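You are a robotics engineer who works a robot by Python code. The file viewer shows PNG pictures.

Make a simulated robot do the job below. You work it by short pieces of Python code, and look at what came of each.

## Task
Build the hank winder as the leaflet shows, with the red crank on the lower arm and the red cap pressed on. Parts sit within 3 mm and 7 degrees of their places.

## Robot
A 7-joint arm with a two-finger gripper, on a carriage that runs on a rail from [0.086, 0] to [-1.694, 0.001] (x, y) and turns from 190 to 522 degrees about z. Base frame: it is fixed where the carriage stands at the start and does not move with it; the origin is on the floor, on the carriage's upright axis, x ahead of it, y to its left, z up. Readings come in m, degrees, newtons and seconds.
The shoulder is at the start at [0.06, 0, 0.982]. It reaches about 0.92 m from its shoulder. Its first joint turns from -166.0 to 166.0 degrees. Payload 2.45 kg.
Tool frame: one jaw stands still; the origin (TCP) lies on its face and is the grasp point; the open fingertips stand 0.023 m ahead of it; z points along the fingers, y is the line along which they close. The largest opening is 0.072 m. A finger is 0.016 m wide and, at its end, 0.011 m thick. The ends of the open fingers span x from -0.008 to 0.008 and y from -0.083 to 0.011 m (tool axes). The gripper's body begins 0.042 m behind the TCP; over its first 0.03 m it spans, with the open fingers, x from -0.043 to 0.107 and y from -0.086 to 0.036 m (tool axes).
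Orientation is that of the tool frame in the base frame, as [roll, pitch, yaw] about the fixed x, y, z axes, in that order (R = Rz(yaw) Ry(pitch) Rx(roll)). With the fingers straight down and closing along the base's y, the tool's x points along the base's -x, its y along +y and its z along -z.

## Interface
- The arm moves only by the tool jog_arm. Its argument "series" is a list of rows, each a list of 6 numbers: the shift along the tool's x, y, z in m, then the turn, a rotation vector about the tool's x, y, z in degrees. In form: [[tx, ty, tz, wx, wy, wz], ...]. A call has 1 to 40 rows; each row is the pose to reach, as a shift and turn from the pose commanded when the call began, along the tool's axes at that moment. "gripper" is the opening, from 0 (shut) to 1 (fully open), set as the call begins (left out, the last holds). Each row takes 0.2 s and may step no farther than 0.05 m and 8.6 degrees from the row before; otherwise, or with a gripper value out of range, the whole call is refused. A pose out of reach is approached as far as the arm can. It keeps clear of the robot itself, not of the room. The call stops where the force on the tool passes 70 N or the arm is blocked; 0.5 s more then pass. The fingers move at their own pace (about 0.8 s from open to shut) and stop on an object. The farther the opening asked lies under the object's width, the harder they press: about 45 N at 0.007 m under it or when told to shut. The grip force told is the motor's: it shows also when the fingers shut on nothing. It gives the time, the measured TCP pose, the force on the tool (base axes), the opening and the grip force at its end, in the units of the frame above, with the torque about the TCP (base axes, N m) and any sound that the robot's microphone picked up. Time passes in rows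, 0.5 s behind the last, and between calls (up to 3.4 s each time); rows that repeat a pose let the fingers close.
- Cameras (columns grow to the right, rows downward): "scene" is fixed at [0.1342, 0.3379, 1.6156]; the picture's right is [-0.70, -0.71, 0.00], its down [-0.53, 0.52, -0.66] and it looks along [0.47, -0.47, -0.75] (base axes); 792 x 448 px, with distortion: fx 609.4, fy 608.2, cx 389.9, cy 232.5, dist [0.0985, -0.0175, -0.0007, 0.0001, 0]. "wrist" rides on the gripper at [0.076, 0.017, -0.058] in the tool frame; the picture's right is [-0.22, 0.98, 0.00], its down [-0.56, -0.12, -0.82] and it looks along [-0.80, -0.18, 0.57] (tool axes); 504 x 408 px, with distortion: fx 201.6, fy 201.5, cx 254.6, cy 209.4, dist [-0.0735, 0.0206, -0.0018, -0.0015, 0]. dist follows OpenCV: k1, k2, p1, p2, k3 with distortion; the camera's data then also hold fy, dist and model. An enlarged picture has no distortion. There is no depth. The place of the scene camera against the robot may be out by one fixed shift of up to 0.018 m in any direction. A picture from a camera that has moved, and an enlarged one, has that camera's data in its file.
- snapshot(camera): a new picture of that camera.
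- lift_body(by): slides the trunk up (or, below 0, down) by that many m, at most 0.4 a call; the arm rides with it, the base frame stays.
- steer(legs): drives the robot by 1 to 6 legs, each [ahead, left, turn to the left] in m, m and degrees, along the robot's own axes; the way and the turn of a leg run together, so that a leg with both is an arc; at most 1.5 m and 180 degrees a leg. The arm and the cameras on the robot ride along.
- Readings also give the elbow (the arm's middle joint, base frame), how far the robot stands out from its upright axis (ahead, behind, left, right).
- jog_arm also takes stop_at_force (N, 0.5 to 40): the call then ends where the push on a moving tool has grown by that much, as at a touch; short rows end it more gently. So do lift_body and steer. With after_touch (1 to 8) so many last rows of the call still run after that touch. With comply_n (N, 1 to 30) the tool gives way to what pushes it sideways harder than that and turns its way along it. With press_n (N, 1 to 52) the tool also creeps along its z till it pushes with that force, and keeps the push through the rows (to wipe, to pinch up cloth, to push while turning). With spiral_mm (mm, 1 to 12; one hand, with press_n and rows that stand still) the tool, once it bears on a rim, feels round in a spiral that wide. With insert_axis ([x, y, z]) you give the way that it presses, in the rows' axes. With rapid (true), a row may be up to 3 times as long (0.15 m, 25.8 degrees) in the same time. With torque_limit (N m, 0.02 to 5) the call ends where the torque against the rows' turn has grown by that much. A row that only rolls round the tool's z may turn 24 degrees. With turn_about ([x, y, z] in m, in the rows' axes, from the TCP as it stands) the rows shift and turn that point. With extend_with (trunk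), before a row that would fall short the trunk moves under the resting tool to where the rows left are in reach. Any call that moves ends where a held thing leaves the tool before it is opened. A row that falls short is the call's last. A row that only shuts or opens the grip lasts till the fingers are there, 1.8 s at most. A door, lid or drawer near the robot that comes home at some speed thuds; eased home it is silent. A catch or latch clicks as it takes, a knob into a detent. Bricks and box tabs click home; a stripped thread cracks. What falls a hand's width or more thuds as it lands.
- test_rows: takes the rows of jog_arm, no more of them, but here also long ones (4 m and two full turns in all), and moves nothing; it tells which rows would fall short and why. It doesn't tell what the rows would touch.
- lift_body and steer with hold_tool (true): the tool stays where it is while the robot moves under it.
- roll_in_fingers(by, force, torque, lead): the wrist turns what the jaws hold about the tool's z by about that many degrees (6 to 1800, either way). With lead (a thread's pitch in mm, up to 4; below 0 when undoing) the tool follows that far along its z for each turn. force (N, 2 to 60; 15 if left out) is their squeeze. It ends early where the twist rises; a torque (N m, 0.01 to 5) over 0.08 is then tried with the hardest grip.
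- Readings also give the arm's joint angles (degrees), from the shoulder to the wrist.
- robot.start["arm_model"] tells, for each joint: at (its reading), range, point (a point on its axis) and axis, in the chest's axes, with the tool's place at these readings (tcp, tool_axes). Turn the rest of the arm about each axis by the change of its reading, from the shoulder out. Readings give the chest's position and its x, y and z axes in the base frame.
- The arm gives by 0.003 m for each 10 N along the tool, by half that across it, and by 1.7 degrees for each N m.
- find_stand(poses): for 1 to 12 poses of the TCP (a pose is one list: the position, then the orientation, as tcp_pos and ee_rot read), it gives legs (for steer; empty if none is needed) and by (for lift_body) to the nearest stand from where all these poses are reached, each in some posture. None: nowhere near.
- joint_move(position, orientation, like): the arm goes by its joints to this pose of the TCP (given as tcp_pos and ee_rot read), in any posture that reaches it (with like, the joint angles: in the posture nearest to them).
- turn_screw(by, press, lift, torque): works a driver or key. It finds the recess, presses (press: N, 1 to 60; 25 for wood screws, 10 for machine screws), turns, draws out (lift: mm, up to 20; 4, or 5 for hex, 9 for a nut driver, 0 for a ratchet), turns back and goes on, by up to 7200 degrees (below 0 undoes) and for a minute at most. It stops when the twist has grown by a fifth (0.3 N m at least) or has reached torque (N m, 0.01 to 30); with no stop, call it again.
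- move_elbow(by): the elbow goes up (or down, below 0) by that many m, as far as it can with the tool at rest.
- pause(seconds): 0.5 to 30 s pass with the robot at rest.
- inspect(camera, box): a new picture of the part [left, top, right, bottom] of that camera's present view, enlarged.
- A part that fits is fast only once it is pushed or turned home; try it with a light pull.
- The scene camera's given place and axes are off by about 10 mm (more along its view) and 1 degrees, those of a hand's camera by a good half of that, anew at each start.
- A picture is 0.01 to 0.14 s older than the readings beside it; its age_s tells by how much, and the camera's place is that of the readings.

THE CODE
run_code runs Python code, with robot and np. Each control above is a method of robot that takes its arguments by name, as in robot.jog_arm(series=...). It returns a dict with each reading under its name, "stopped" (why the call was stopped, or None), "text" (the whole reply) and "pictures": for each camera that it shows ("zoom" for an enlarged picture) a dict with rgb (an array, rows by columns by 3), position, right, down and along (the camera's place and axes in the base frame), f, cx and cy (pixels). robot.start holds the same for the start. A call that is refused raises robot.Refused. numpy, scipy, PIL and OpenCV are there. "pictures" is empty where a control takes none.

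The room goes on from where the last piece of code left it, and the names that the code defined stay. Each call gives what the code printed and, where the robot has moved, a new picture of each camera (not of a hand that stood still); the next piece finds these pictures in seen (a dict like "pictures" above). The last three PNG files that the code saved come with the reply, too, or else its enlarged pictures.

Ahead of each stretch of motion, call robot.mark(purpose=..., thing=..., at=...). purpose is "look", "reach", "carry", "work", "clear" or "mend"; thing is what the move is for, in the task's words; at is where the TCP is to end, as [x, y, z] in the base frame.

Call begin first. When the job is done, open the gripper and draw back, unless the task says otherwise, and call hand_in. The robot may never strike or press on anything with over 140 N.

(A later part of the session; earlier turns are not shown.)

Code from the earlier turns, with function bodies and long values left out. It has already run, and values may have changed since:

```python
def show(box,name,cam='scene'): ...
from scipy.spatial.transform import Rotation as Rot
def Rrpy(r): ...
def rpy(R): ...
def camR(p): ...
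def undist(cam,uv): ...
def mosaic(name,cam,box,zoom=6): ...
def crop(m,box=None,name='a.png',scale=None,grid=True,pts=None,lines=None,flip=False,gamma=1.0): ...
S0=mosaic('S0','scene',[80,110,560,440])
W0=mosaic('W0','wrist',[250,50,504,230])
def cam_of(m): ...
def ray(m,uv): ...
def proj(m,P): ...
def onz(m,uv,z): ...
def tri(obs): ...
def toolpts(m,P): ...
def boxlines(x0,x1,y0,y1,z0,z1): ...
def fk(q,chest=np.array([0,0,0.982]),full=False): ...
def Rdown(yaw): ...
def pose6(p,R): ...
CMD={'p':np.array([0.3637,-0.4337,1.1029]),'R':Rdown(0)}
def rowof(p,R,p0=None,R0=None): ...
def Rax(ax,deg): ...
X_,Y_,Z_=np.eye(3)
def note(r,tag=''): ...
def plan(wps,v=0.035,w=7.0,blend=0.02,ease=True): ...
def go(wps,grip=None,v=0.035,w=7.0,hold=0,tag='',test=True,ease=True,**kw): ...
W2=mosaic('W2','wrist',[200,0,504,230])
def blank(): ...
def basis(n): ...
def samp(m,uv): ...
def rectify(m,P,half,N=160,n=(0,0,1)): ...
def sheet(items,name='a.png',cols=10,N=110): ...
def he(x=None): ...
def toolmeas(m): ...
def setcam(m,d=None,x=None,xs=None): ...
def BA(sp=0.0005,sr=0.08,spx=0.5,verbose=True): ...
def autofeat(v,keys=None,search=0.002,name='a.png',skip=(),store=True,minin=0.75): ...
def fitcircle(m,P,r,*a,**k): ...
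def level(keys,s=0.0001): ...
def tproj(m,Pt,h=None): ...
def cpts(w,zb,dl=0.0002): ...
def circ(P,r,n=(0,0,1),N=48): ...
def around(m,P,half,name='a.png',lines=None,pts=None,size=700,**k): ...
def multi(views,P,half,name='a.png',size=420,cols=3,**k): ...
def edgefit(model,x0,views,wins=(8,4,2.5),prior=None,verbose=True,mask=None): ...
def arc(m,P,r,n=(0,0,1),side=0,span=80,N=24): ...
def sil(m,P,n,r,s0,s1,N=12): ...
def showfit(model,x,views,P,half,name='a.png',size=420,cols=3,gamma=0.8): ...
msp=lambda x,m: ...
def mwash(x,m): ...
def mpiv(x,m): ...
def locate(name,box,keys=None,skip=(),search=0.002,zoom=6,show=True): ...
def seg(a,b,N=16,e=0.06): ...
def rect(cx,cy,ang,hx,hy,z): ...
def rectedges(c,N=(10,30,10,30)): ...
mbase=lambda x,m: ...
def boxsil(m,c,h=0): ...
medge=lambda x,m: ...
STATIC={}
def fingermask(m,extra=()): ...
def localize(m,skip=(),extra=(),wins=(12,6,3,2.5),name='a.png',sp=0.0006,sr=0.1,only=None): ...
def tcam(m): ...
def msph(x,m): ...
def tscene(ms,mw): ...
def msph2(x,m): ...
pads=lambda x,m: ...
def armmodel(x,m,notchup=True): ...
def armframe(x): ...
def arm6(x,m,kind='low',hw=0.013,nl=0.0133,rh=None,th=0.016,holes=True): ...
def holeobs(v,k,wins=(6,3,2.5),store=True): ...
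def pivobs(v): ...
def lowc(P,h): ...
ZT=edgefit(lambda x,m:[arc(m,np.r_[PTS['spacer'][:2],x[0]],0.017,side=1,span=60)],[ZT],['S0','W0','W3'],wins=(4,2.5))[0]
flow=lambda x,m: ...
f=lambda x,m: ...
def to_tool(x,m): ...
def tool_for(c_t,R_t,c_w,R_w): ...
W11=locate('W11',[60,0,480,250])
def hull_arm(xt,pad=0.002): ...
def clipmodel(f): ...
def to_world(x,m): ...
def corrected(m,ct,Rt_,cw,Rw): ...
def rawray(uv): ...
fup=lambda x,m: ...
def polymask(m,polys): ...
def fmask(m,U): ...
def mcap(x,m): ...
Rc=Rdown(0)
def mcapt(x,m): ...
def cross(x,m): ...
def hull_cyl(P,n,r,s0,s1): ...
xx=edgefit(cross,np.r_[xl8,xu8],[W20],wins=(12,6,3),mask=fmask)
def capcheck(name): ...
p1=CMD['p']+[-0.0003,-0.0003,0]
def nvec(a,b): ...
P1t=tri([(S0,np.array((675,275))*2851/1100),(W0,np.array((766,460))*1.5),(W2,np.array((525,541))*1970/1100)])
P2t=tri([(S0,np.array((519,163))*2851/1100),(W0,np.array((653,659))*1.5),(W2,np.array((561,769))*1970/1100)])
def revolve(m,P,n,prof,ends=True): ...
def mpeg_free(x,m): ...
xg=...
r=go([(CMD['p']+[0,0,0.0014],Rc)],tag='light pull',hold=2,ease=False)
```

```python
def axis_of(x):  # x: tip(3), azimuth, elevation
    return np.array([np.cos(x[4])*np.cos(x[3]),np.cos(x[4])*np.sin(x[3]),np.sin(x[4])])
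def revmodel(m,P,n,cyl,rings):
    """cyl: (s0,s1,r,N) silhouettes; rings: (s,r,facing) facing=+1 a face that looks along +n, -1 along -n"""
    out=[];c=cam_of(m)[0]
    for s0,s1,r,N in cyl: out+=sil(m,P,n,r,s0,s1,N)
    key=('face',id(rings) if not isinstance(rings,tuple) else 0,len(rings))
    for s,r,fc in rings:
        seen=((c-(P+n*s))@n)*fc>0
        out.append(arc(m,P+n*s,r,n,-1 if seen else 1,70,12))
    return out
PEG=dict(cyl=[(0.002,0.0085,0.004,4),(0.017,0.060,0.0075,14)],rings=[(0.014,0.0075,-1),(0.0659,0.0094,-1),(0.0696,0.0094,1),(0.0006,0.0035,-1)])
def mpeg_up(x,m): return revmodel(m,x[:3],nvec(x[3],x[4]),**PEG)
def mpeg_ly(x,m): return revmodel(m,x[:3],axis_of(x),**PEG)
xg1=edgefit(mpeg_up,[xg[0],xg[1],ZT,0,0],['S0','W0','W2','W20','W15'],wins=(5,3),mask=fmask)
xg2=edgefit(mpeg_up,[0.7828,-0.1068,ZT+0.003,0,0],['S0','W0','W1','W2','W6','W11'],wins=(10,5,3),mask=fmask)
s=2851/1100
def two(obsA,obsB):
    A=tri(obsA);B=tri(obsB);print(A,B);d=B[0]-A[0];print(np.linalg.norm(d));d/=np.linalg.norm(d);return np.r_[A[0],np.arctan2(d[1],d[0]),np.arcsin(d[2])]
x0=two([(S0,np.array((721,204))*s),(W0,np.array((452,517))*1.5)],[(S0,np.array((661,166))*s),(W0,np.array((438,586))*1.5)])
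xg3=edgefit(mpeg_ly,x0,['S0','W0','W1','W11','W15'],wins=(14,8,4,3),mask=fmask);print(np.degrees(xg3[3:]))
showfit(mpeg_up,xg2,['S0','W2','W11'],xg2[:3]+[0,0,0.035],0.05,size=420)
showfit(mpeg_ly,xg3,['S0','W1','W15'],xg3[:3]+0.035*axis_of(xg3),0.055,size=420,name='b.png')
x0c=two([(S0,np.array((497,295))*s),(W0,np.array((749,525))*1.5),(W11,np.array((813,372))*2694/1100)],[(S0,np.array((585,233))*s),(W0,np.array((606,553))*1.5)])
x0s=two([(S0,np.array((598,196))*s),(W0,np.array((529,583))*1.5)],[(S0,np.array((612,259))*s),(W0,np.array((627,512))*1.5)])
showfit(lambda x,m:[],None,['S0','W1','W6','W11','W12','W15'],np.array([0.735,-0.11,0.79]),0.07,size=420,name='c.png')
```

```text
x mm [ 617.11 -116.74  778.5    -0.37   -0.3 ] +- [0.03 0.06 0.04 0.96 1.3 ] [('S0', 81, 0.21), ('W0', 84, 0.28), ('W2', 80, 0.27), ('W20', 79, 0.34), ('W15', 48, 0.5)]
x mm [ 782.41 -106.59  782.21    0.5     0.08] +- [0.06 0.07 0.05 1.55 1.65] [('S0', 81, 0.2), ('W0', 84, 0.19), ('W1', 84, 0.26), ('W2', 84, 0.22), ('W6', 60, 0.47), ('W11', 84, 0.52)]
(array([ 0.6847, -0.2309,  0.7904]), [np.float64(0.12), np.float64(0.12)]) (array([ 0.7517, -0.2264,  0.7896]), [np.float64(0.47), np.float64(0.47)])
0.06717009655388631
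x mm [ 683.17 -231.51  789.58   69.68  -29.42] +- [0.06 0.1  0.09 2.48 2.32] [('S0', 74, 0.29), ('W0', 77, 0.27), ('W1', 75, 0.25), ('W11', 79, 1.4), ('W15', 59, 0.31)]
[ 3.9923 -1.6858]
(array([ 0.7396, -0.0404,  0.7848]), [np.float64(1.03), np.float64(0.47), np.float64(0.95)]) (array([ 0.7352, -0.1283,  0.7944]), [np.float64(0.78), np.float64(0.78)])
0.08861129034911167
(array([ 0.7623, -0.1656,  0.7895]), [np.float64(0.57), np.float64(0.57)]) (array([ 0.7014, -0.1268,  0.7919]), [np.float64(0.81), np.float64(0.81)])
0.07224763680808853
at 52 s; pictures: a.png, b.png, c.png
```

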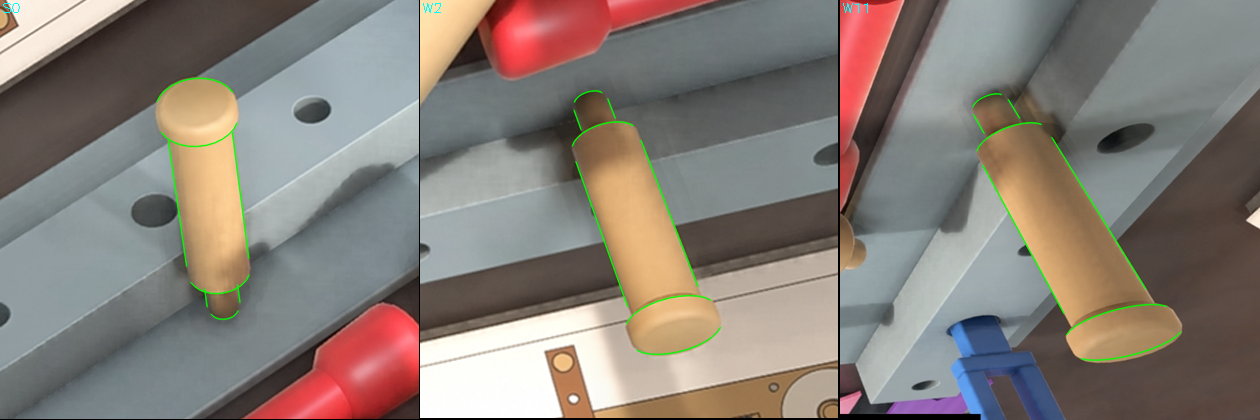

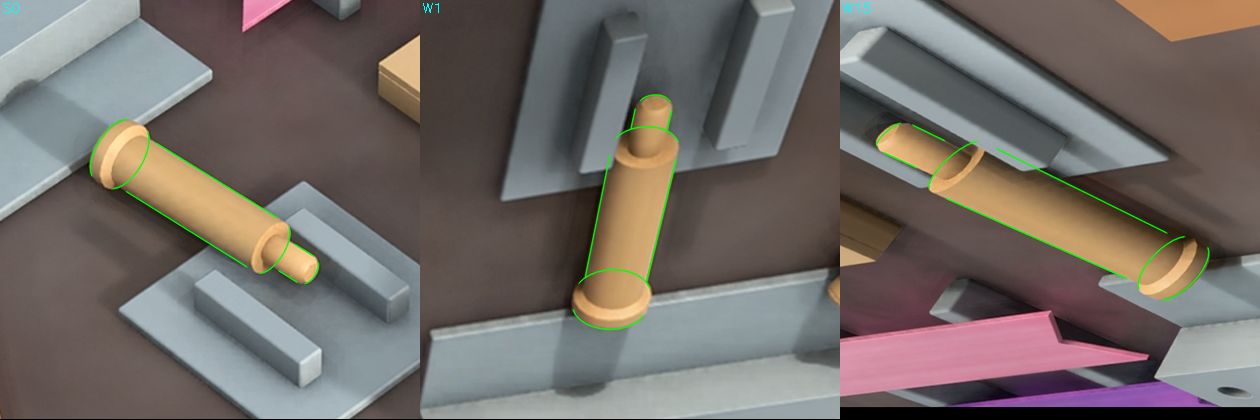

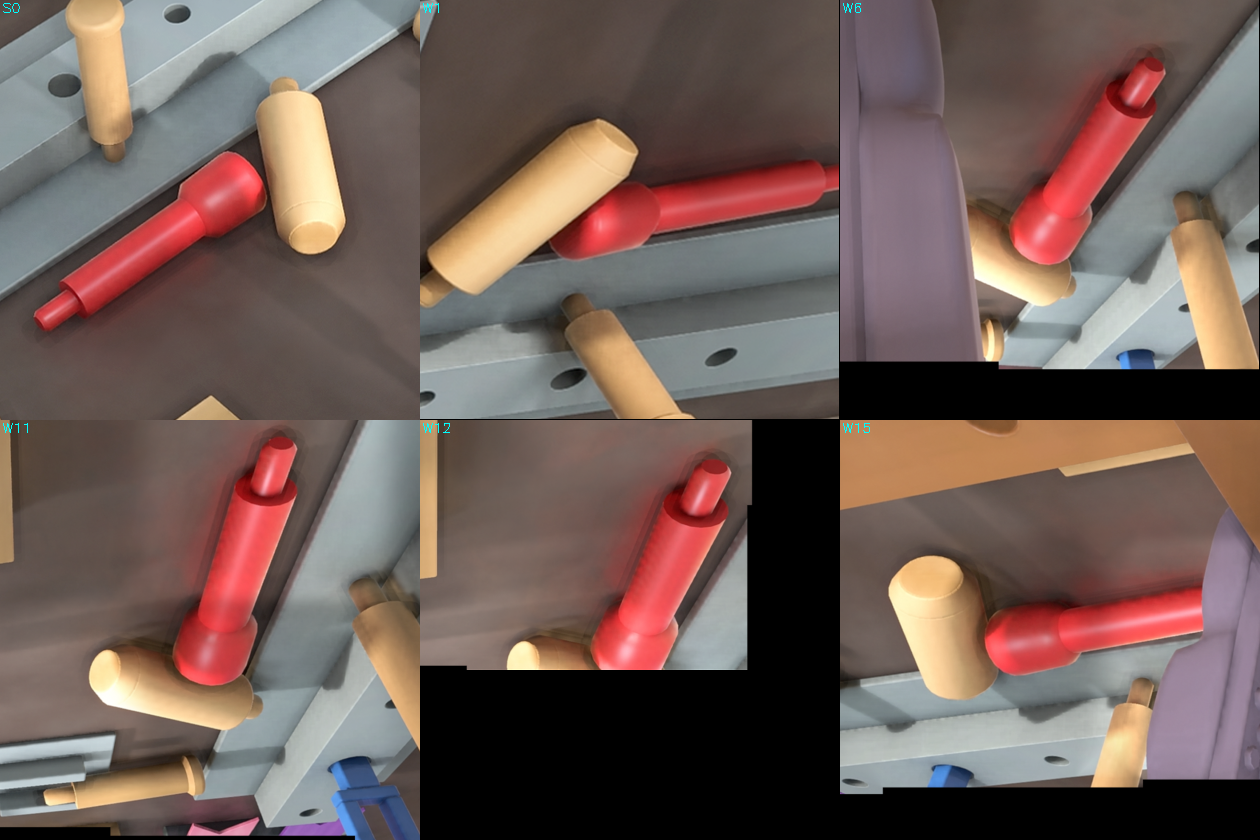

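```python
def mcr(x,m):
    return revmodel(m,x[:3],axis_of(x),[(0.002,0.010,x[5],4),(0.017,0.062,x[6],14),(0.076,0.084,x[7],5)],[(x[8],x[6],-1),(0.0007,0.0035,-1)])
x0=np.r_[0.7396,-0.0404,0.7848,np.radians(-93),0.07,0.004,0.0075,0.012,0.014]
xk=edgefit(mcr,x0,['S0','W2','W3','W6','W11','W12'],wins=(14,8,4,3),mask=fmask);print(np.degrees(xk[3:5]))
showfit(mcr,xk,['S0','W2','W11'],xk[:3]+0.045*axis_of(xk),0.055,size=420)
def msd(x,m):
    return revmodel(m,x[:3],axis_of(x),[(0.002,0.006,x[5],3),(0.018,0.060,x[6],14)],[(x[7],x[6],-1),(x[8],x[9],1),(0.0007,x[5]-0.0005,-1)])
x0=np.r_[x0s[:3]+[0.001,-0.001,0],x0s[3],0.0,0.005,0.0115,0.014,0.073,0.0075]
xd=edgefit(msd,x0,['S0','W0','W1','W2','W15','W20'],wins=(14,8,4,3),mask=fmask);print(np.degrees(xd[3:5]))
showfit(msd,xd,['S0','W1','W2','W15','W20','W11'],xd[:3]+0.037*axis_of(xd),0.05,size=400,name='b.png')
showfit(lambda x,m:[],None,['S0','W0','W1','W2','W15','W9'],np.array([0.806,-0.206,0.825]),0.04,size=400,name='c.png')
```

```text
x mm [  739.75   -39.98   784.95 -1597.5     62.03     3.95     7.48    11.54    14.25] +- [0.08 0.08 0.1  3.   3.88 0.05 0.03 0.07 0.1 ] [('S0', 67, 0.55), ('W2', 70, 0.48), ('W3', 70, 0.76), ('W6', 65, 0.32), ('W11', 67, 0.29), ('W12', 66, 1.39)]
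[-91.5298   3.554 ]
x mm [ 762.65 -166.07  789.62 2566.      2.55    4.97   11.48   14.34   72.01    7.93] +- [0.15 0.1  0.12 1.99 2.97 0.11 0.04 0.18 0.2  0.15] [('S0', 69, 0.21), ('W0', 70, 0.12), ('W1', 70, 0.14), ('W2', 70, 0.15), ('W15', 59, 0.43), ('W20', 44, 1.14)]
[147.0209   0.1463]
at 52 s; pictures: a.png, b.png, c.png
```

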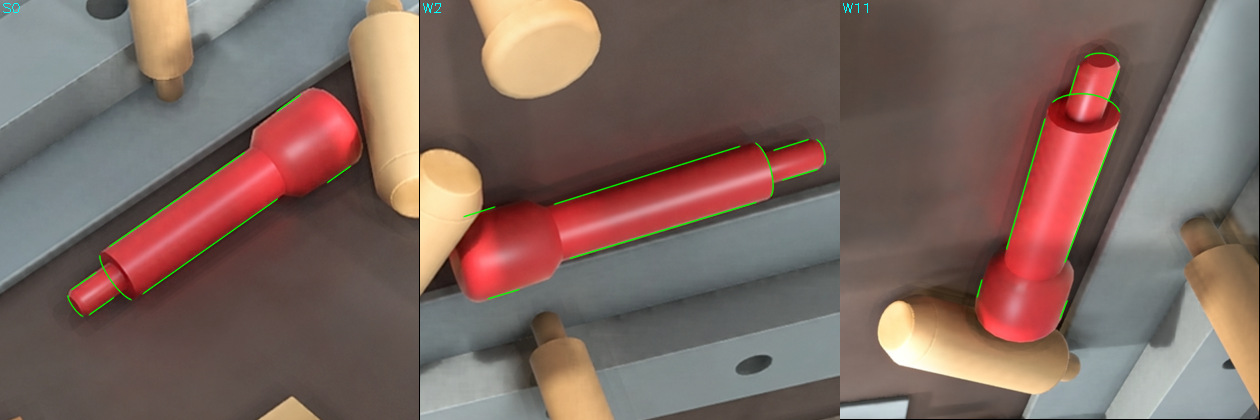

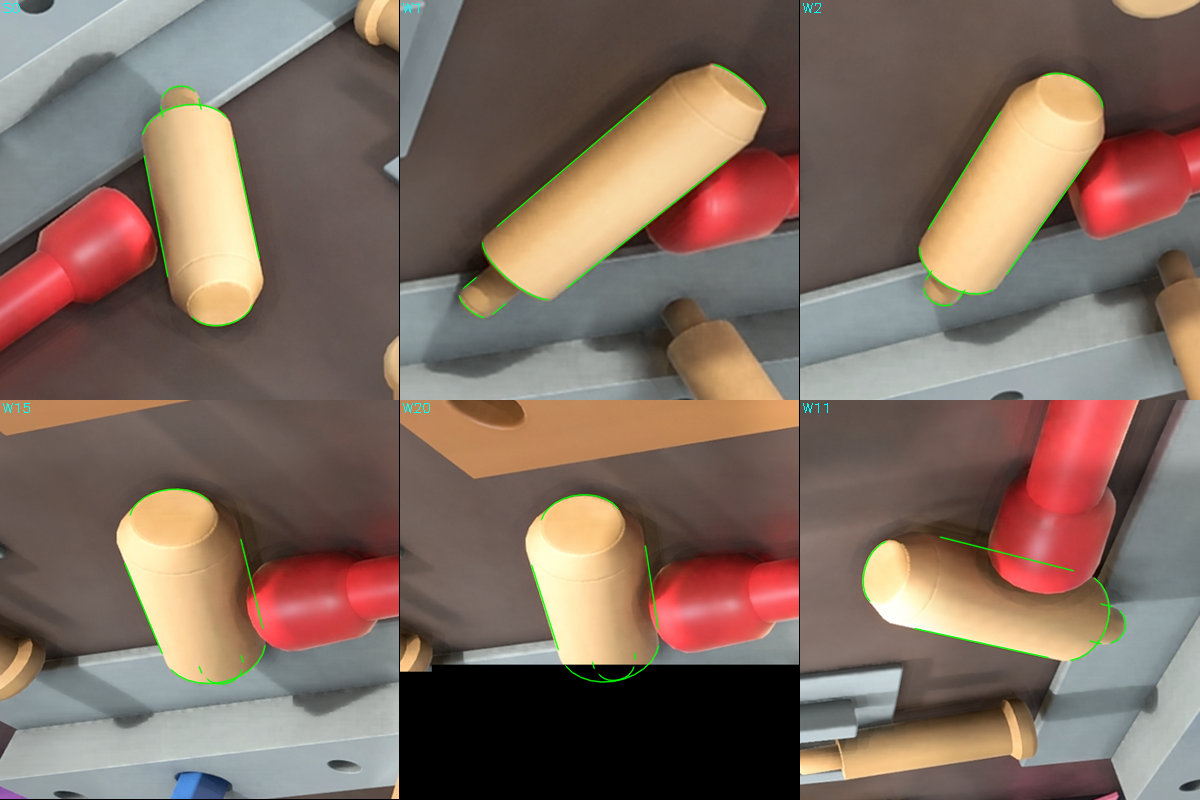

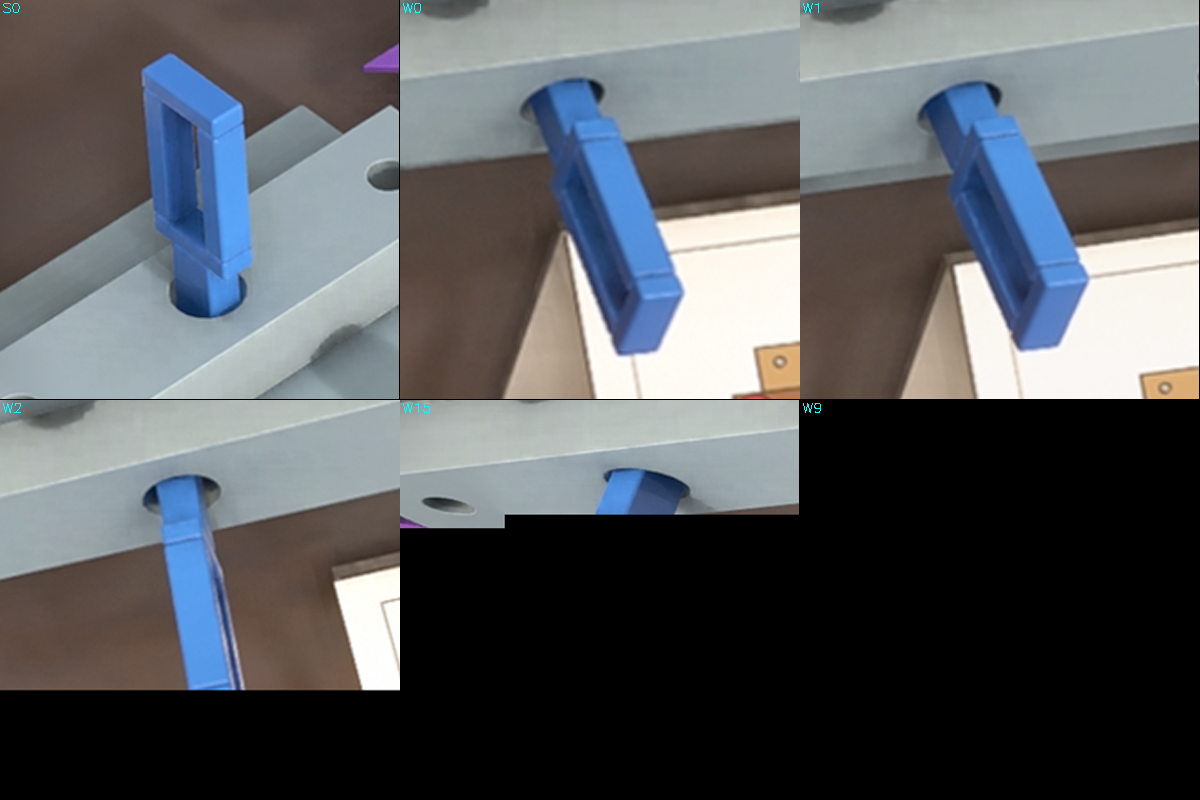

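```python
p0=CMD['p'].copy()
robot.mark(purpose='clear',thing='red cap',at=list(p0+[0,0,0.04]))
r=go([(p0+[0,0.0012,-0.0005],Rc)],grip=0.44,tag='open')
R1=Rdown(-25)
pg1=xg1[:3]+[0,0,0.0677]+R1@np.array([0,0.011,0])
robot.mark(purpose='reach',thing='peg',at=list(pg1))
r=go([(p0+[0,0.003,0.032],Rc,0.025),(np.r_[0.5*(p0[:2]+pg1[:2]),0.898],Rdown(-12)),(pg1+[0,0.004,0.046],R1),(pg1+[0,0,0.036],R1,0.012)],hold=1,tag='hover peg1')
STATIC.pop('pin')
W24=locate('W24',[100,0,480,240])
T24=tcam(W24)
def look_pose(m,only=None,extra=(),name='a.png',skip=()):
    return localize(m,only=only,extra=extra,name=name,skip=skip)
STATIC['peg1']=lambda m:mpeg_up(xg1,m);STATIC['peg2']=lambda m:mpeg_up(xg2,m)
STATIC['spindle']=lambda m:msd(xd,m);STATIC['peg3']=lambda m:mpeg_ly(xg3,m)
localize(W24,skip=['base','edge'])
print('head in tool',(xg1[:3]+[0,0,0.0677]-W24['tp'])@W24['tR']*1e3)
```

```text
open t 53.1 tcp [0.626, 0.046, 0.8627] rot [179.9, 0.1, -179.9] meas-cmd mm [-0.7 -0.1  2. ] deg [ 0.1 -0.1  0.1] 
  F [1.1, 0.7, -0.6] T [0.02, 0.02, -0.02] open 0.0318 grip 0.1 q [13.3, 38.7, 25.9, 109.2, -37.7, 44.1, 17.1] chest [0.0822, 0.0004, 0.9829] stopped None
  extra {"joints allow a turn about the tool's z of": [300.0, -210.0]}
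hover peg1 t 55.3 tcp [0.6222, -0.1082, 0.882] rot [-179.9, 0.0, 154.8] meas-cmd mm [ 0.4 -1.4 -0.2] deg [-0.09  0.04 -0.2 ] 
  F [1.7, 0.2, 0.3] T [0.0, -0.02, -0.01] open 0.0318 grip 0.1 q [27.7, 36.1, 20.8, 107.5, -31.3, 46.4, 17.3] chest [0.0822, 0.0004, 0.9826] stopped None
  extra {"joints allow a turn about the tool's z of": [290.0, -210.0]}
W24 20 tiles (1553, 2442, 3)
x mm [ 0.04 -0.13 -0.84 -0.32  0.33  0.54] +- [0.04 0.04 0.06 0.39 0.35 0.24] [('W24', 326, 0.28)]
W24 tool [ 0.6216 -0.1081  0.8809] vis-cmd mm [-0.15 -1.36 -1.33] deg [-0.04  0.19 -0.16]
head in tool [ 0.3149 -9.6318 34.6951]
at 55 s; pictures: scene, wrist, a.png
```

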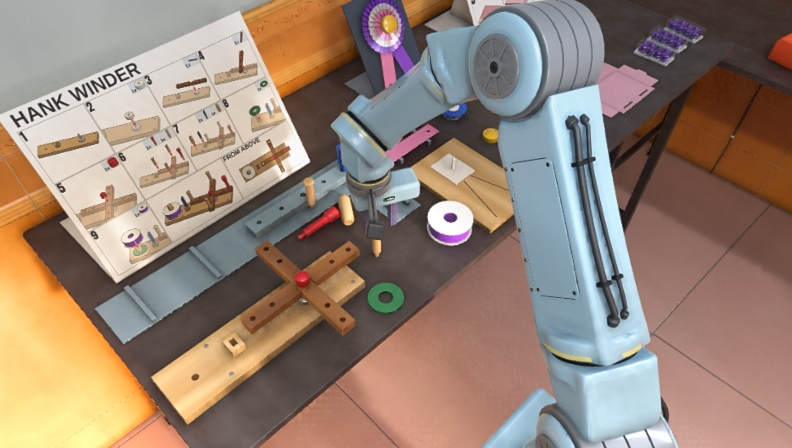

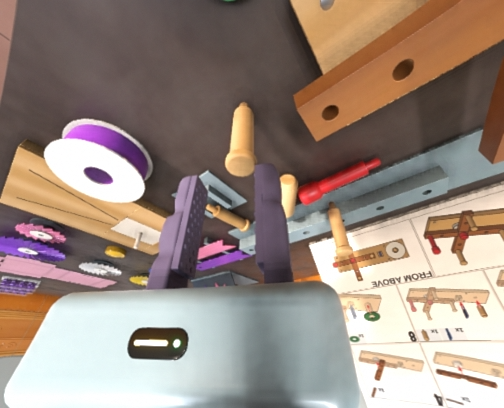

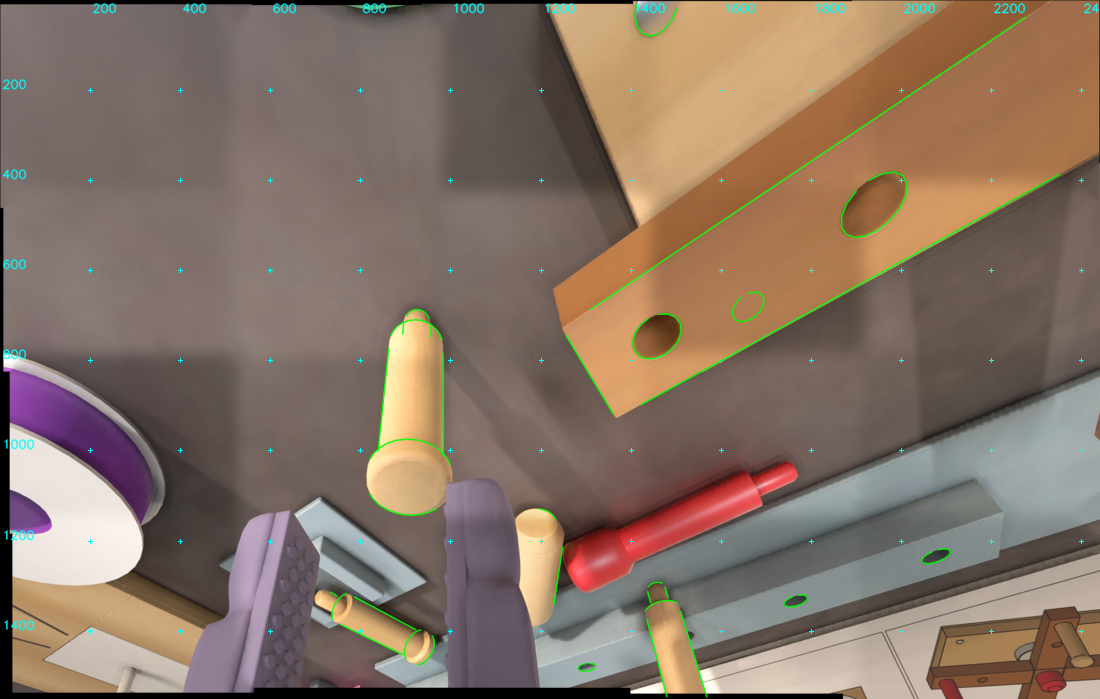

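```python
OFF=W24['tp']-CMD['p']
pg1=xg1[:3]+[0,0,0.0677]+R1@np.array([0,0.0118,0])
r=go([(pg1-OFF+[0,0,0.030],R1,0.005),(pg1-OFF,R1,0.012)],tag='down',hold=1)
W25=locate('W25',[180,80,300,260])
T25=tcam(W25)
def peg_in_tool(m,x0,wins=(14,6,3),views=None,model=None,prior=None):
    f=model or mpeg_t
    return edgefit(f,x0,views or [tcam(m)],wins=wins,mask=fmask,prior=prior)
def tvec(a,b):
    n=np.array([a,b,-1.]);return n/np.linalg.norm(n)
def mpeg_t(x,m): return revmodel(m,x[:3],tvec(x[3],x[4]),**PEG)
xpt=peg_in_tool(W25,[0,-0.0118,0.0677,0,0],prior=lambda x:x[3:]/0.003)
showfit(mpeg_t,xpt,[T25],xpt[:3]-[0,0,0.04],0.06,size=700)
```

```text
down t 56.9 tcp [0.6212, -0.1037, 0.8473] rot [-179.8, 0.1, 154.8] meas-cmd mm [-1.   1.  -0.2] deg [-0.22 -0.01 -0.2 ] 
  F [-0.5, 0.5, 0.2] T [0.01, -0.01, -0.01] open 0.0318 grip 0.1 q [25.9, 39.4, 18.8, 108.7, -31.6, 41.1, 20.7] chest [0.0821, 0.0004, 0.9826] stopped None
  extra {"joints allow a turn about the tool's z of": [290.0, -210.0]}
W25 6 tiles (1109, 754, 3)
x mm [ -1.48 -12.9   68.39   3.17  -0.99] +- [0.14 0.07 0.22 2.2  1.52] [('W25', 77, 0.28)]
at 57 s; pictures: scene, wrist, a.png
```

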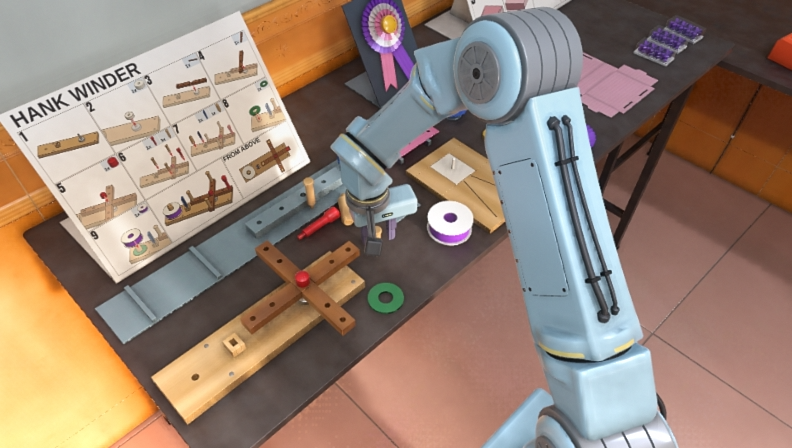

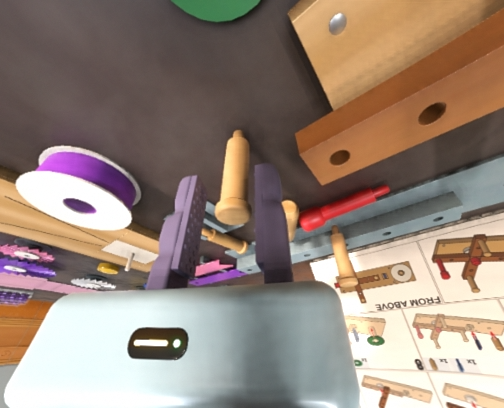

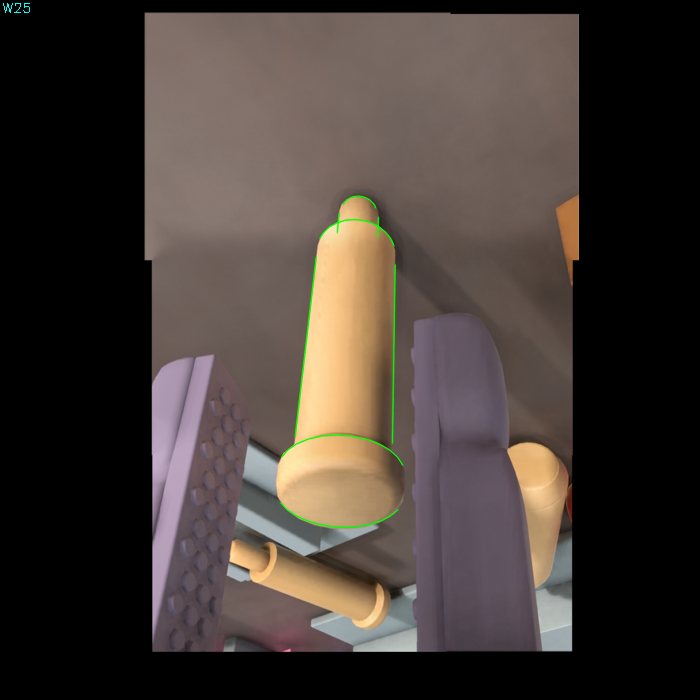

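```python
r=go([(CMD['p']+R1@np.array([-0.0012,-0.0027,0]),R1)],grip=0.33,tag='narrow',ease=False)
r=go([(CMD['p'],R1)],grip=0.0,hold=1,tag='grip',ease=False)
W26=locate('W26',[180,80,300,260])
T26=tcam(W26)
xpt=peg_in_tool(W26,[0,-0.0098,0.0684,0,0],wins=(20,10,5,3))
showfit(mpeg_t,xpt,[T26],xpt[:3]-[0,0,0.04],0.06,size=700)
```

```text
narrow t 57.6 tcp [0.6223, -0.1082, 0.8465] rot [-179.8, 0.1, 154.8] meas-cmd mm [ 0.1 -0.6 -1. ] deg [-0.22 -0.01 -0.2 ] 
  F [-0.2, -0.4, -0.2] T [0.0, 0.01, -0.03] open 0.0237 grip 0.0 q [26.2, 39.4, 18.8, 108.6, -31.6, 41.1, 20.4] chest [0.0822, 0.0004, 0.9826] stopped None
  extra {"joints allow a turn about the tool's z of": [290.0, -210.0]}
grip t 58.6 tcp [0.6223, -0.1082, 0.8465] rot [-179.8, 0.1, 154.8] meas-cmd mm [ 0.1 -0.6 -1. ] deg [-0.22 -0.01 -0.2 ] 
  F [0.0, -0.1, -0.7] T [0.01, 0.0, -0.02] open 0.0169 grip 45.0 q [26.2, 39.4, 18.8, 108.6, -31.6, 41.1, 20.4] chest [0.0822, 0.0004, 0.9826] stopped None
  extra {'mean force': [-0.07, -0.17, -0.07], "joints allow a turn about the tool's z of": [290.0, -210.0]}
W26 6 tiles (1109, 754, 3)
x mm [ 0.1  -9.54 67.56  5.61  7.43] +- [0.14 0.09 0.24 3.57 2.67] [('W26', 49, 0.4)]
at 59 s; pictures: scene, wrist, a.png
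```

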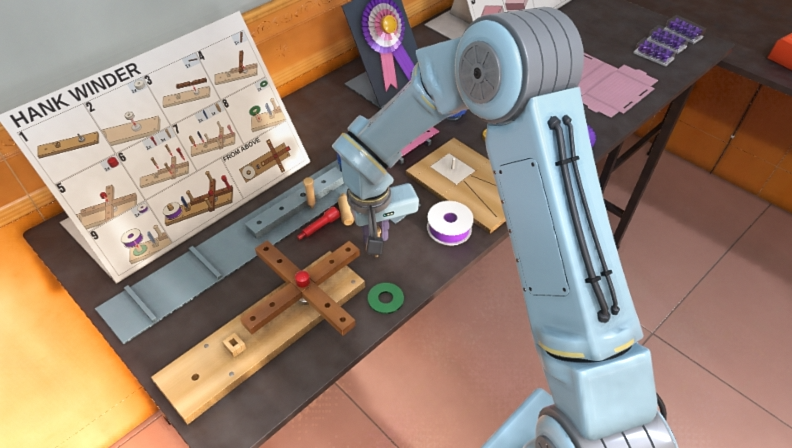

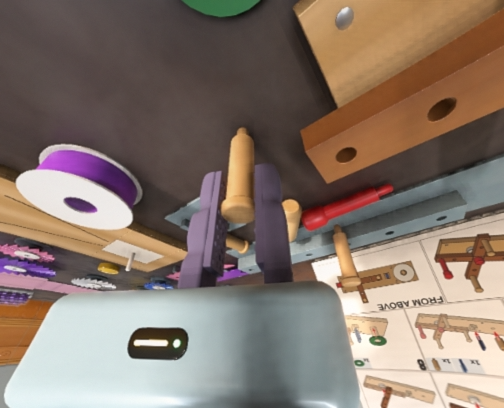

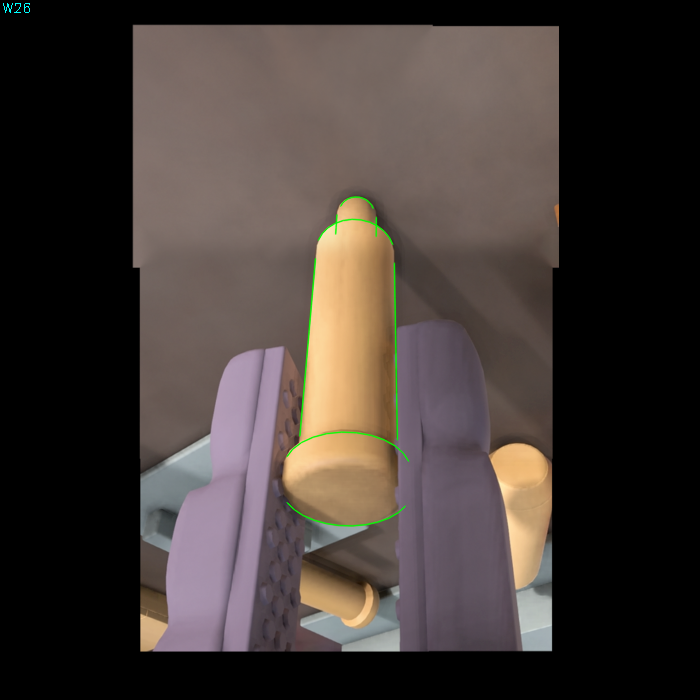

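```python
def holes(xx):
    c,R=armframe(xx[:6]);c2,R2=armframe(xx[6:12])
    return dict(B=c+0.096*R[:,0],D=c-0.096*R[:,0],C=c2+0.096*R2[:,0],A=c2-0.096*R2[:,0])
HO=holes(xx);print(HO)
STATIC.pop('peg1')
Rh=Rdown(-50)
ph=HO['C']+[0,0,0.005]-Rh@xpt[:3]
robot.mark(purpose='carry',thing='peg',at=list(ph-[0,0,0.019]))
p0=CMD['p'].copy()
r=go([(p0+[0,-0.002,0.035],R1,0.02),(p0+[-0.02,0.018,0.072],Rdown(-30)),(ph+[0.008,-0.014,0.009],Rdown(-47)),(ph,Rh,0.012)],hold=1,tag='hover hole C')
W27=locate('W27',[120,40,504,250])
xpt=peg_in_tool(W27,xpt,wins=(14,6,3))
def peghull(x,n=None,r=0.0105,L=0.073): return hull_cyl(x[:3],tvec(x[3],x[4]) if n is None else n,r,-0.002,L)
localize(W27,extra=[peghull(xpt)],skip=['edge','spindle','peg3'])
def peg_world(m,x,n=None):
    n=tvec(x[3],x[4]) if n is None else n
    return m['tp']+m['tR']@x[:3],m['tR']@n
def holefit(m,P,r,extra,n=Z_):
    m['M']=fingermask(m,extra)
    x=edgefit(lambda x,mm:[arc(mm,P+[x[0],x[1],0],r,n,N=24)],[0,0],[m],wins=(10,5,3),mask=fmask);return P+[x[0],x[1],0]
tip,n=peg_world(W27,xpt);h=holefit(W27,HO['C'],0.00438,[hull_cyl(xpt[:3],tvec(xpt[3],xpt[4]),0.0045,-0.0005,0.015)])
print('tip - hole',(tip-h)*1e3,'axis',n)
around(W27,h,0.02,'b.png',lines=[circ(h,0.00438)]+mpeg_up(np.r_[tip,n[0]/n[2],n[1]/n[2]],W27))
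```

```text
{'B': array([0.6264, 0.1302, 0.8341]), 'D': array([ 0.6268, -0.0618,  0.8343]), 'C': array([0.5301, 0.0347, 0.8346]), 'A': array([0.7221, 0.0347, 0.8343])}
hover hole C t 61.1 tcp [0.539, 0.0386, 0.908] rot [-179.9, 0.0, 129.8] meas-cmd mm [ 1.5 -2.1  0.9] deg [-0.06  0.08 -0.2 ] 
  F [-0.2, 0.1, 0.6] T [0.0, 0.0, -0.04] open 0.0169 grip 44.3 q [8.5, 23.4, 17.4, 124.9, -22.6, 38.8, 58.3] chest [0.0821, 0.0004, 0.9826] stopped None
  extra {"joints allow a turn about the tool's z of": [260.0, -260.0]}
W27 20 tiles (1364, 2473, 3)
x mm [ 0.12 -9.52 67.48  6.44  8.09] +- [0.16 0.09 0.27 3.79 2.75] [('W27', 49, 0.43)]
x mm [ 0.53  0.73 -0.12 -1.57  1.6   0.11] +- [0.07 0.07 0.09 0.54 0.48 0.27] [('W27', 349, 0.38)]
W27 tool [0.5393 0.0402 0.9079] vis-cmd mm [ 1.84 -0.53  0.8 ] deg [-0.12  0.17 -0.21]
x mm [0.06 0.06] +- [0.06 0.05] [('W27', 33, 0.27)]
tip - hole [ 1.5674 -0.6797  5.9127] axis [0.005  0.0122 0.9999]
at 61 s; pictures: scene, wrist, a.png, b.png
```

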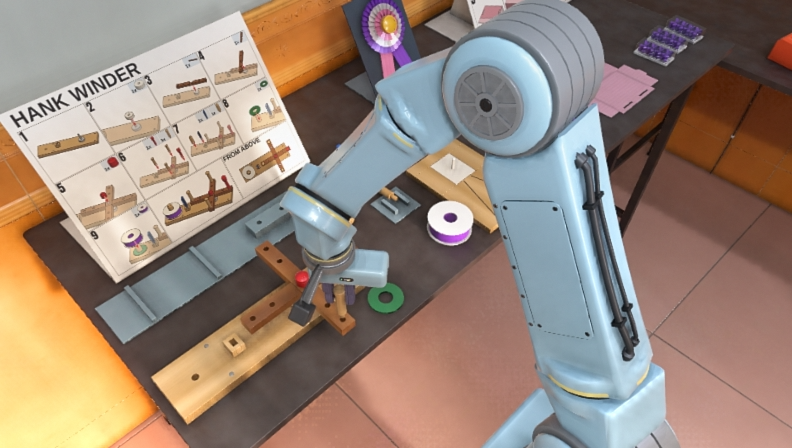

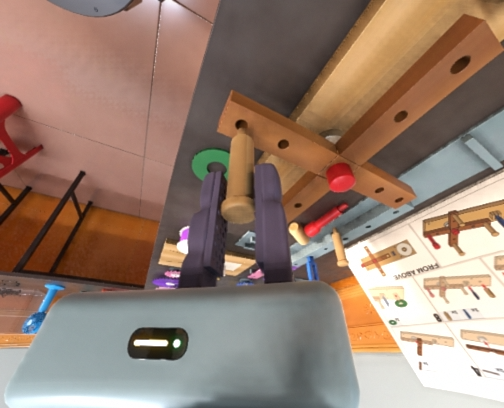

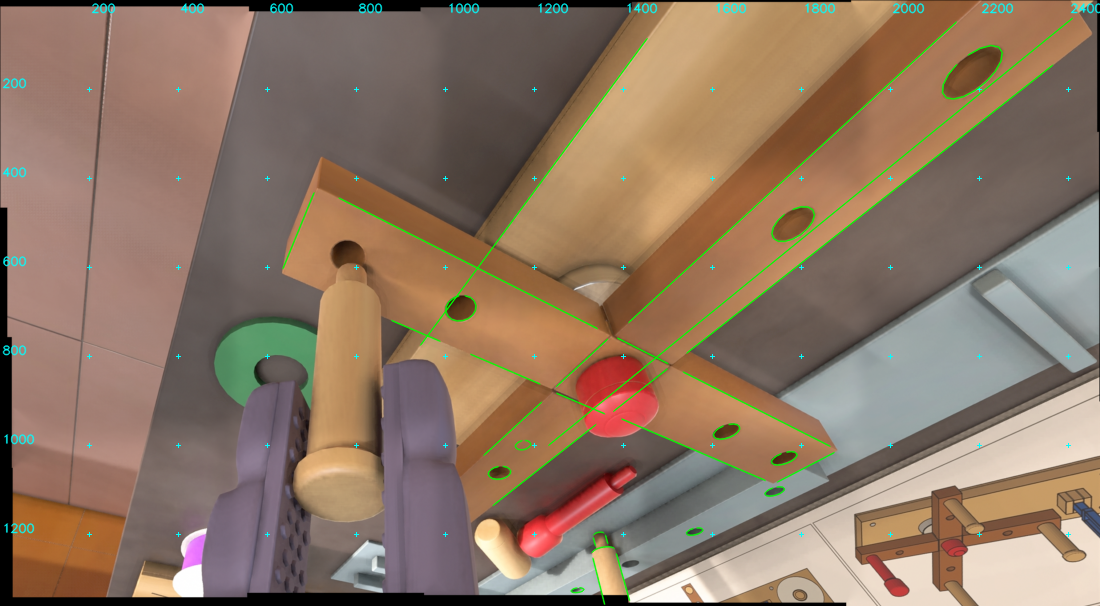

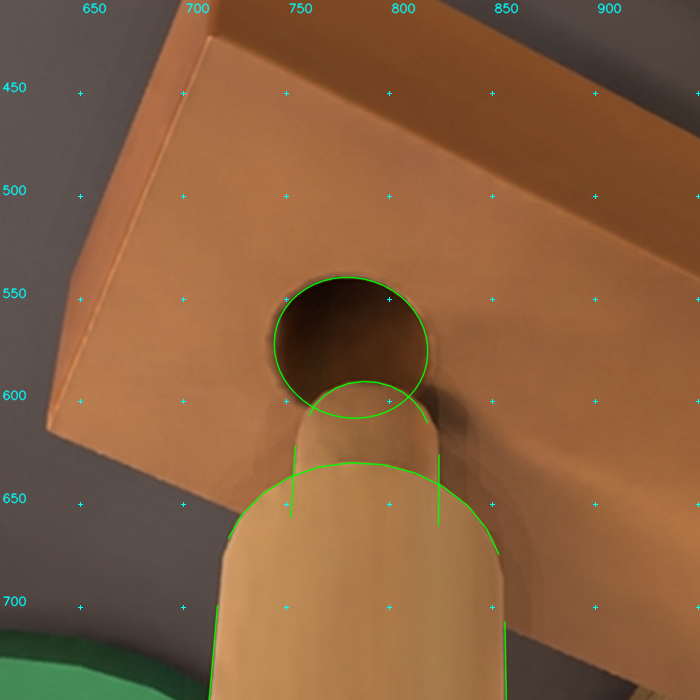

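```python
def align_R(n):  # rotation that takes n to vertical
    v=np.cross(n,Z_);s=np.linalg.norm(v);return Rot.from_rotvec(v/s*np.arcsin(s)).as_matrix() if s>1e-9 else np.eye(3)
def aim(m,tip_t,n_t,target,gain=1.0):
    """commanded pose that puts the held tip at target with its axis upright"""
    dR=align_R(m['tR']@n_t);R=dR@m['tR'];p=target-R@tip_t
    return CMD['p']+(p-m['tp']),dR@CMD['R']
p1,Rn=aim(W27,xpt[:3],tvec(xpt[3],xpt[4]),h+[0,0,0.005])
r=go([(p1,Rn,0.003),(p1-[0,0,0.0035],Rn,0.003)],tag='near',stop_at_force=3)
def pegcheck(name,x,hole,rh,box=[150,70,420,230],only=['cross'],model=None,hullr=0.0105,L=0.073,axisf=None):
    m=locate(name,box)
    x=peg_in_tool(m,x,wins=(10,5,3),model=model)
    nt=tvec(x[3],x[4]) if axisf is None else axisf(x)
    localize(m,extra=[peghull(x,nt,hullr,L)],only=only,name=None)
    tip,n=peg_world(m,x,nt)
    print('tip - hole',(tip-hole)*1e3,'axis',n)
    around(m,hole+[0,0,0.004],0.02,'b.png',lines=[circ(hole,rh)],size=500)
    return m,x,tip
W28,xpt,tip=pegcheck('W28',xpt,h,0.00438)
```

```text
near t 62.2 tcp [0.5361, 0.0393, 0.9036] rot [179.3, -0.5, 129.8] meas-cmd mm [ 0.6 -1.3  0.8] deg [ 0.13  0.07 -0.2 ] 
  F [0.5, -0.9, -1.0] T [0.01, 0.01, 0.02] open 0.0169 grip 44.4 q [9.1, 23.7, 17.8, 125.8, -21.4, 36.9, 58.1] chest [0.0821, 0.0004, 0.9826] stopped None
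  extra {"joints allow a turn about the tool's z of": [260.0, -270.0]}
W28 12 tiles (1028, 1719, 3)
x mm [ 0.06 -9.56 67.57  6.43  7.98] +- [0.16 0.09 0.28 3.75 2.8 ] [('W28', 50, 0.46)]
x mm [ 0.57  0.9   0.25 -1.03 -0.23  2.19] +- [0.11 0.13 0.18 0.98 0.88 0.57] [('W28', 205, 0.39)]
W28 tool [0.5367 0.0406 0.9036] vis-cmd mm [1.1  0.05 0.8 ] deg [ 0.14  0.11 -0.1 ]
tip - hole [-0.653   0.7988  1.3766] axis [-0.0011 -0.0046  1.    ]
at 62 s; pictures: scene, wrist, b.png
```

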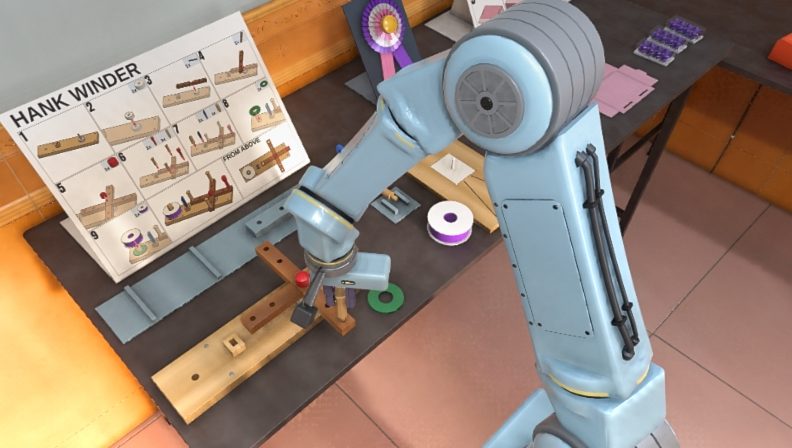

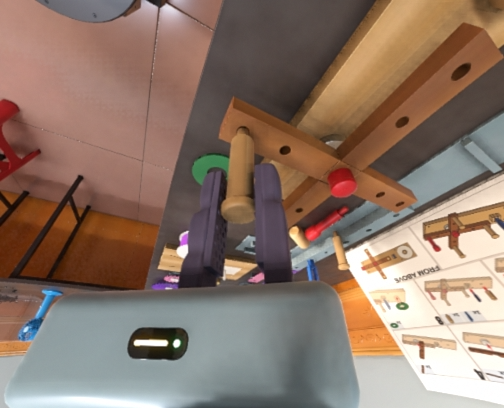

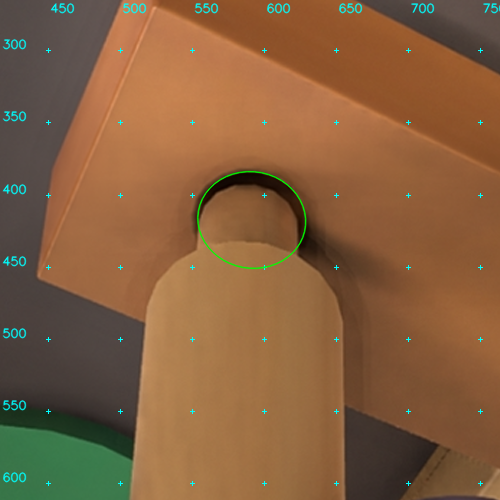

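```python
p1=CMD['p']+np.r_[-(tip-h)[:2]*0.85,-0.0004]
r=go([(p1,Rn,0.001),(p1-[0,0,0.0153],Rn,0.004)],tag='insert',stop_at_force=4)
W29,xpt,tip=pegcheck('W29',xpt,h,0.00438)
```

```text
insert t 64.1 tcp [0.5361, 0.0402, 0.8869] rot [179.2, -0.5, 129.9] meas-cmd mm [-0.   0.3 -0.2] deg [ 0.2 -0.  -0.1] 
  F [1.1, -0.5, 0.1] T [-0.03, -0.07, -0.01] open 0.0169 grip 44.7 q [8.2, 25.5, 16.7, 126.7, -21.7, 33.6, 59.9] chest [0.0823, 0.0004, 0.9826] stopped None
  extra {"joints allow a turn about the tool's z of": [260.0, -270.0]}
W29 12 tiles (1028, 1719, 3)
x mm [-0.01 -9.52 67.43 10.71  7.51] +- [0.16 0.15 0.25 4.45 4.15] [('W29', 36, 0.48)]
x mm [ 0.97 -0.33  1.54  0.29  8.62  9.5 ] +- [0.15 0.17 0.23 1.23 1.71 1.04] [('W29', 173, 0.67)]
W29 tool [0.5375 0.0395 0.8879] vis-cmd mm [ 1.43 -0.39  0.81] deg [0.22 0.54 0.48]
tip - hole [ -0.1445  -0.3224 -14.1214] axis [ 0.0032 -0.0031  1.    ]
at 64 s; pictures: scene, wrist, b.png
```

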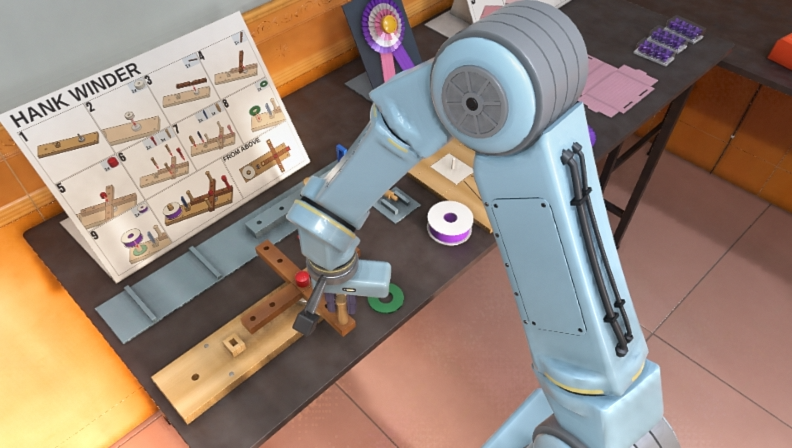

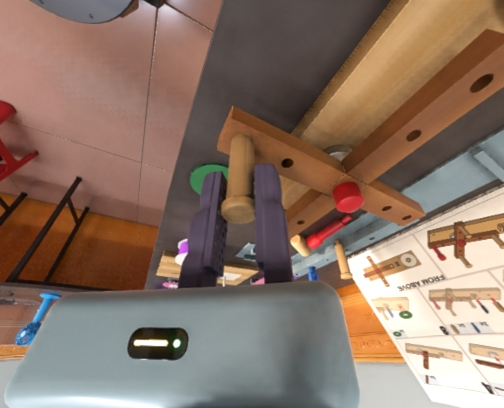

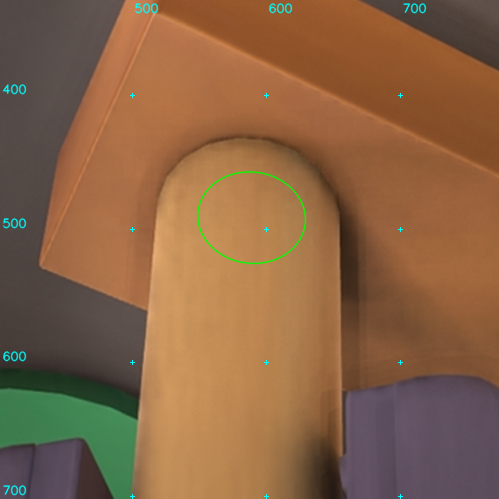

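```python
p0=CMD['p'].copy();R0=CMD['R'].copy()
robot.mark(purpose='clear',thing='peg',at=list(p0+[0,0,0.04]))
r=go([(p0+R0[:,1]*0.0018+[0,0,0.0005],R0)],grip=0.42,tag='open')
R2=Rdown(-85)
pg2=xg2[:3]+[0,0,0.0677]+R2@np.array([0,0.0115,0])
robot.mark(purpose='reach',thing='peg',at=list(pg2))
r=go([(p0+R0[:,1]*0.004+[0,0,0.04],R0,0.025),(np.r_[0.6*p0[:2]+0.4*pg2[:2],0.93],Rdown(-64)),(pg2+[-0.01,0.006,0.055],Rdown(-83)),(pg2+[0,0,0.045],R2,0.02),(pg2+[0,0,0.034],R2,0.012)],hold=1,tag='hover peg2')
STATIC['crank']=lambda m:mcr(xk,m)
W30=locate('W30',[60,0,420,260])
localize(W30,skip=['cross','edge'])
print('head in tool',(xg2[:3]+[0,0,0.0677]-W30['tp'])@W30['tR']*1e3)
S30=mosaic('S30','scene',[230,230,372,344]);setcam(S30);crop(S30,name='b.png',lines=[proj(S30,l) for l in cross(xx,S30)])
```

```text
open t 64.8 tcp [0.5368, 0.0399, 0.8874] rot [179.2, -0.5, 129.9] meas-cmd mm [-0.7 -1.2 -0.2] deg [ 0.2 -0.  -0.1] 
  F [-0.4, 0.2, -0.1] T [0.02, 0.02, -0.01] open 0.03 grip 0.0 q [8.1, 25.6, 16.7, 126.2, -21.7, 34.0, 59.8] chest [0.0822, 0.0004, 0.9826] stopped None
  extra {"joints allow a turn about the tool's z of": [260.0, -270.0]}
hover peg2 t 67.7 tcp [0.7925, -0.1061, 0.8831] rot [-179.8, 0.1, 94.9] meas-cmd mm [-1.4 -0.5 -0.8] deg [-0.12  0.19 -0.1 ] 
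  F [0.7, -0.3, 0.0] T [0.01, 0.0, 0.01] open 0.03 grip 0.0 q [12.2, 55.3, 6.2, 62.8, -26.4, 73.5, 58.6] chest [0.0833, 0.0001, 0.9824] stopped None
  extra {"joints allow a turn about the tool's z of": [200.0, -250.0]}
W30 25 tiles (1670, 2308, 3)
x mm [ 1.41 -0.02  0.93  1.48  4.51  1.37] +- [0.07 0.07 0.09 0.63 0.79 0.49] [('W30', 242, 0.48)]
W30 tool [ 0.7945 -0.1065  0.8839] vis-cmd mm [ 0.68 -0.95 -0.01] deg [-0.    0.46  0.02]
head in tool [  0.9872 -11.8226  34.0847]
S30 4 tiles (683, 857, 3)
at 68 s; pictures: scene, wrist, a.png, b.png
```

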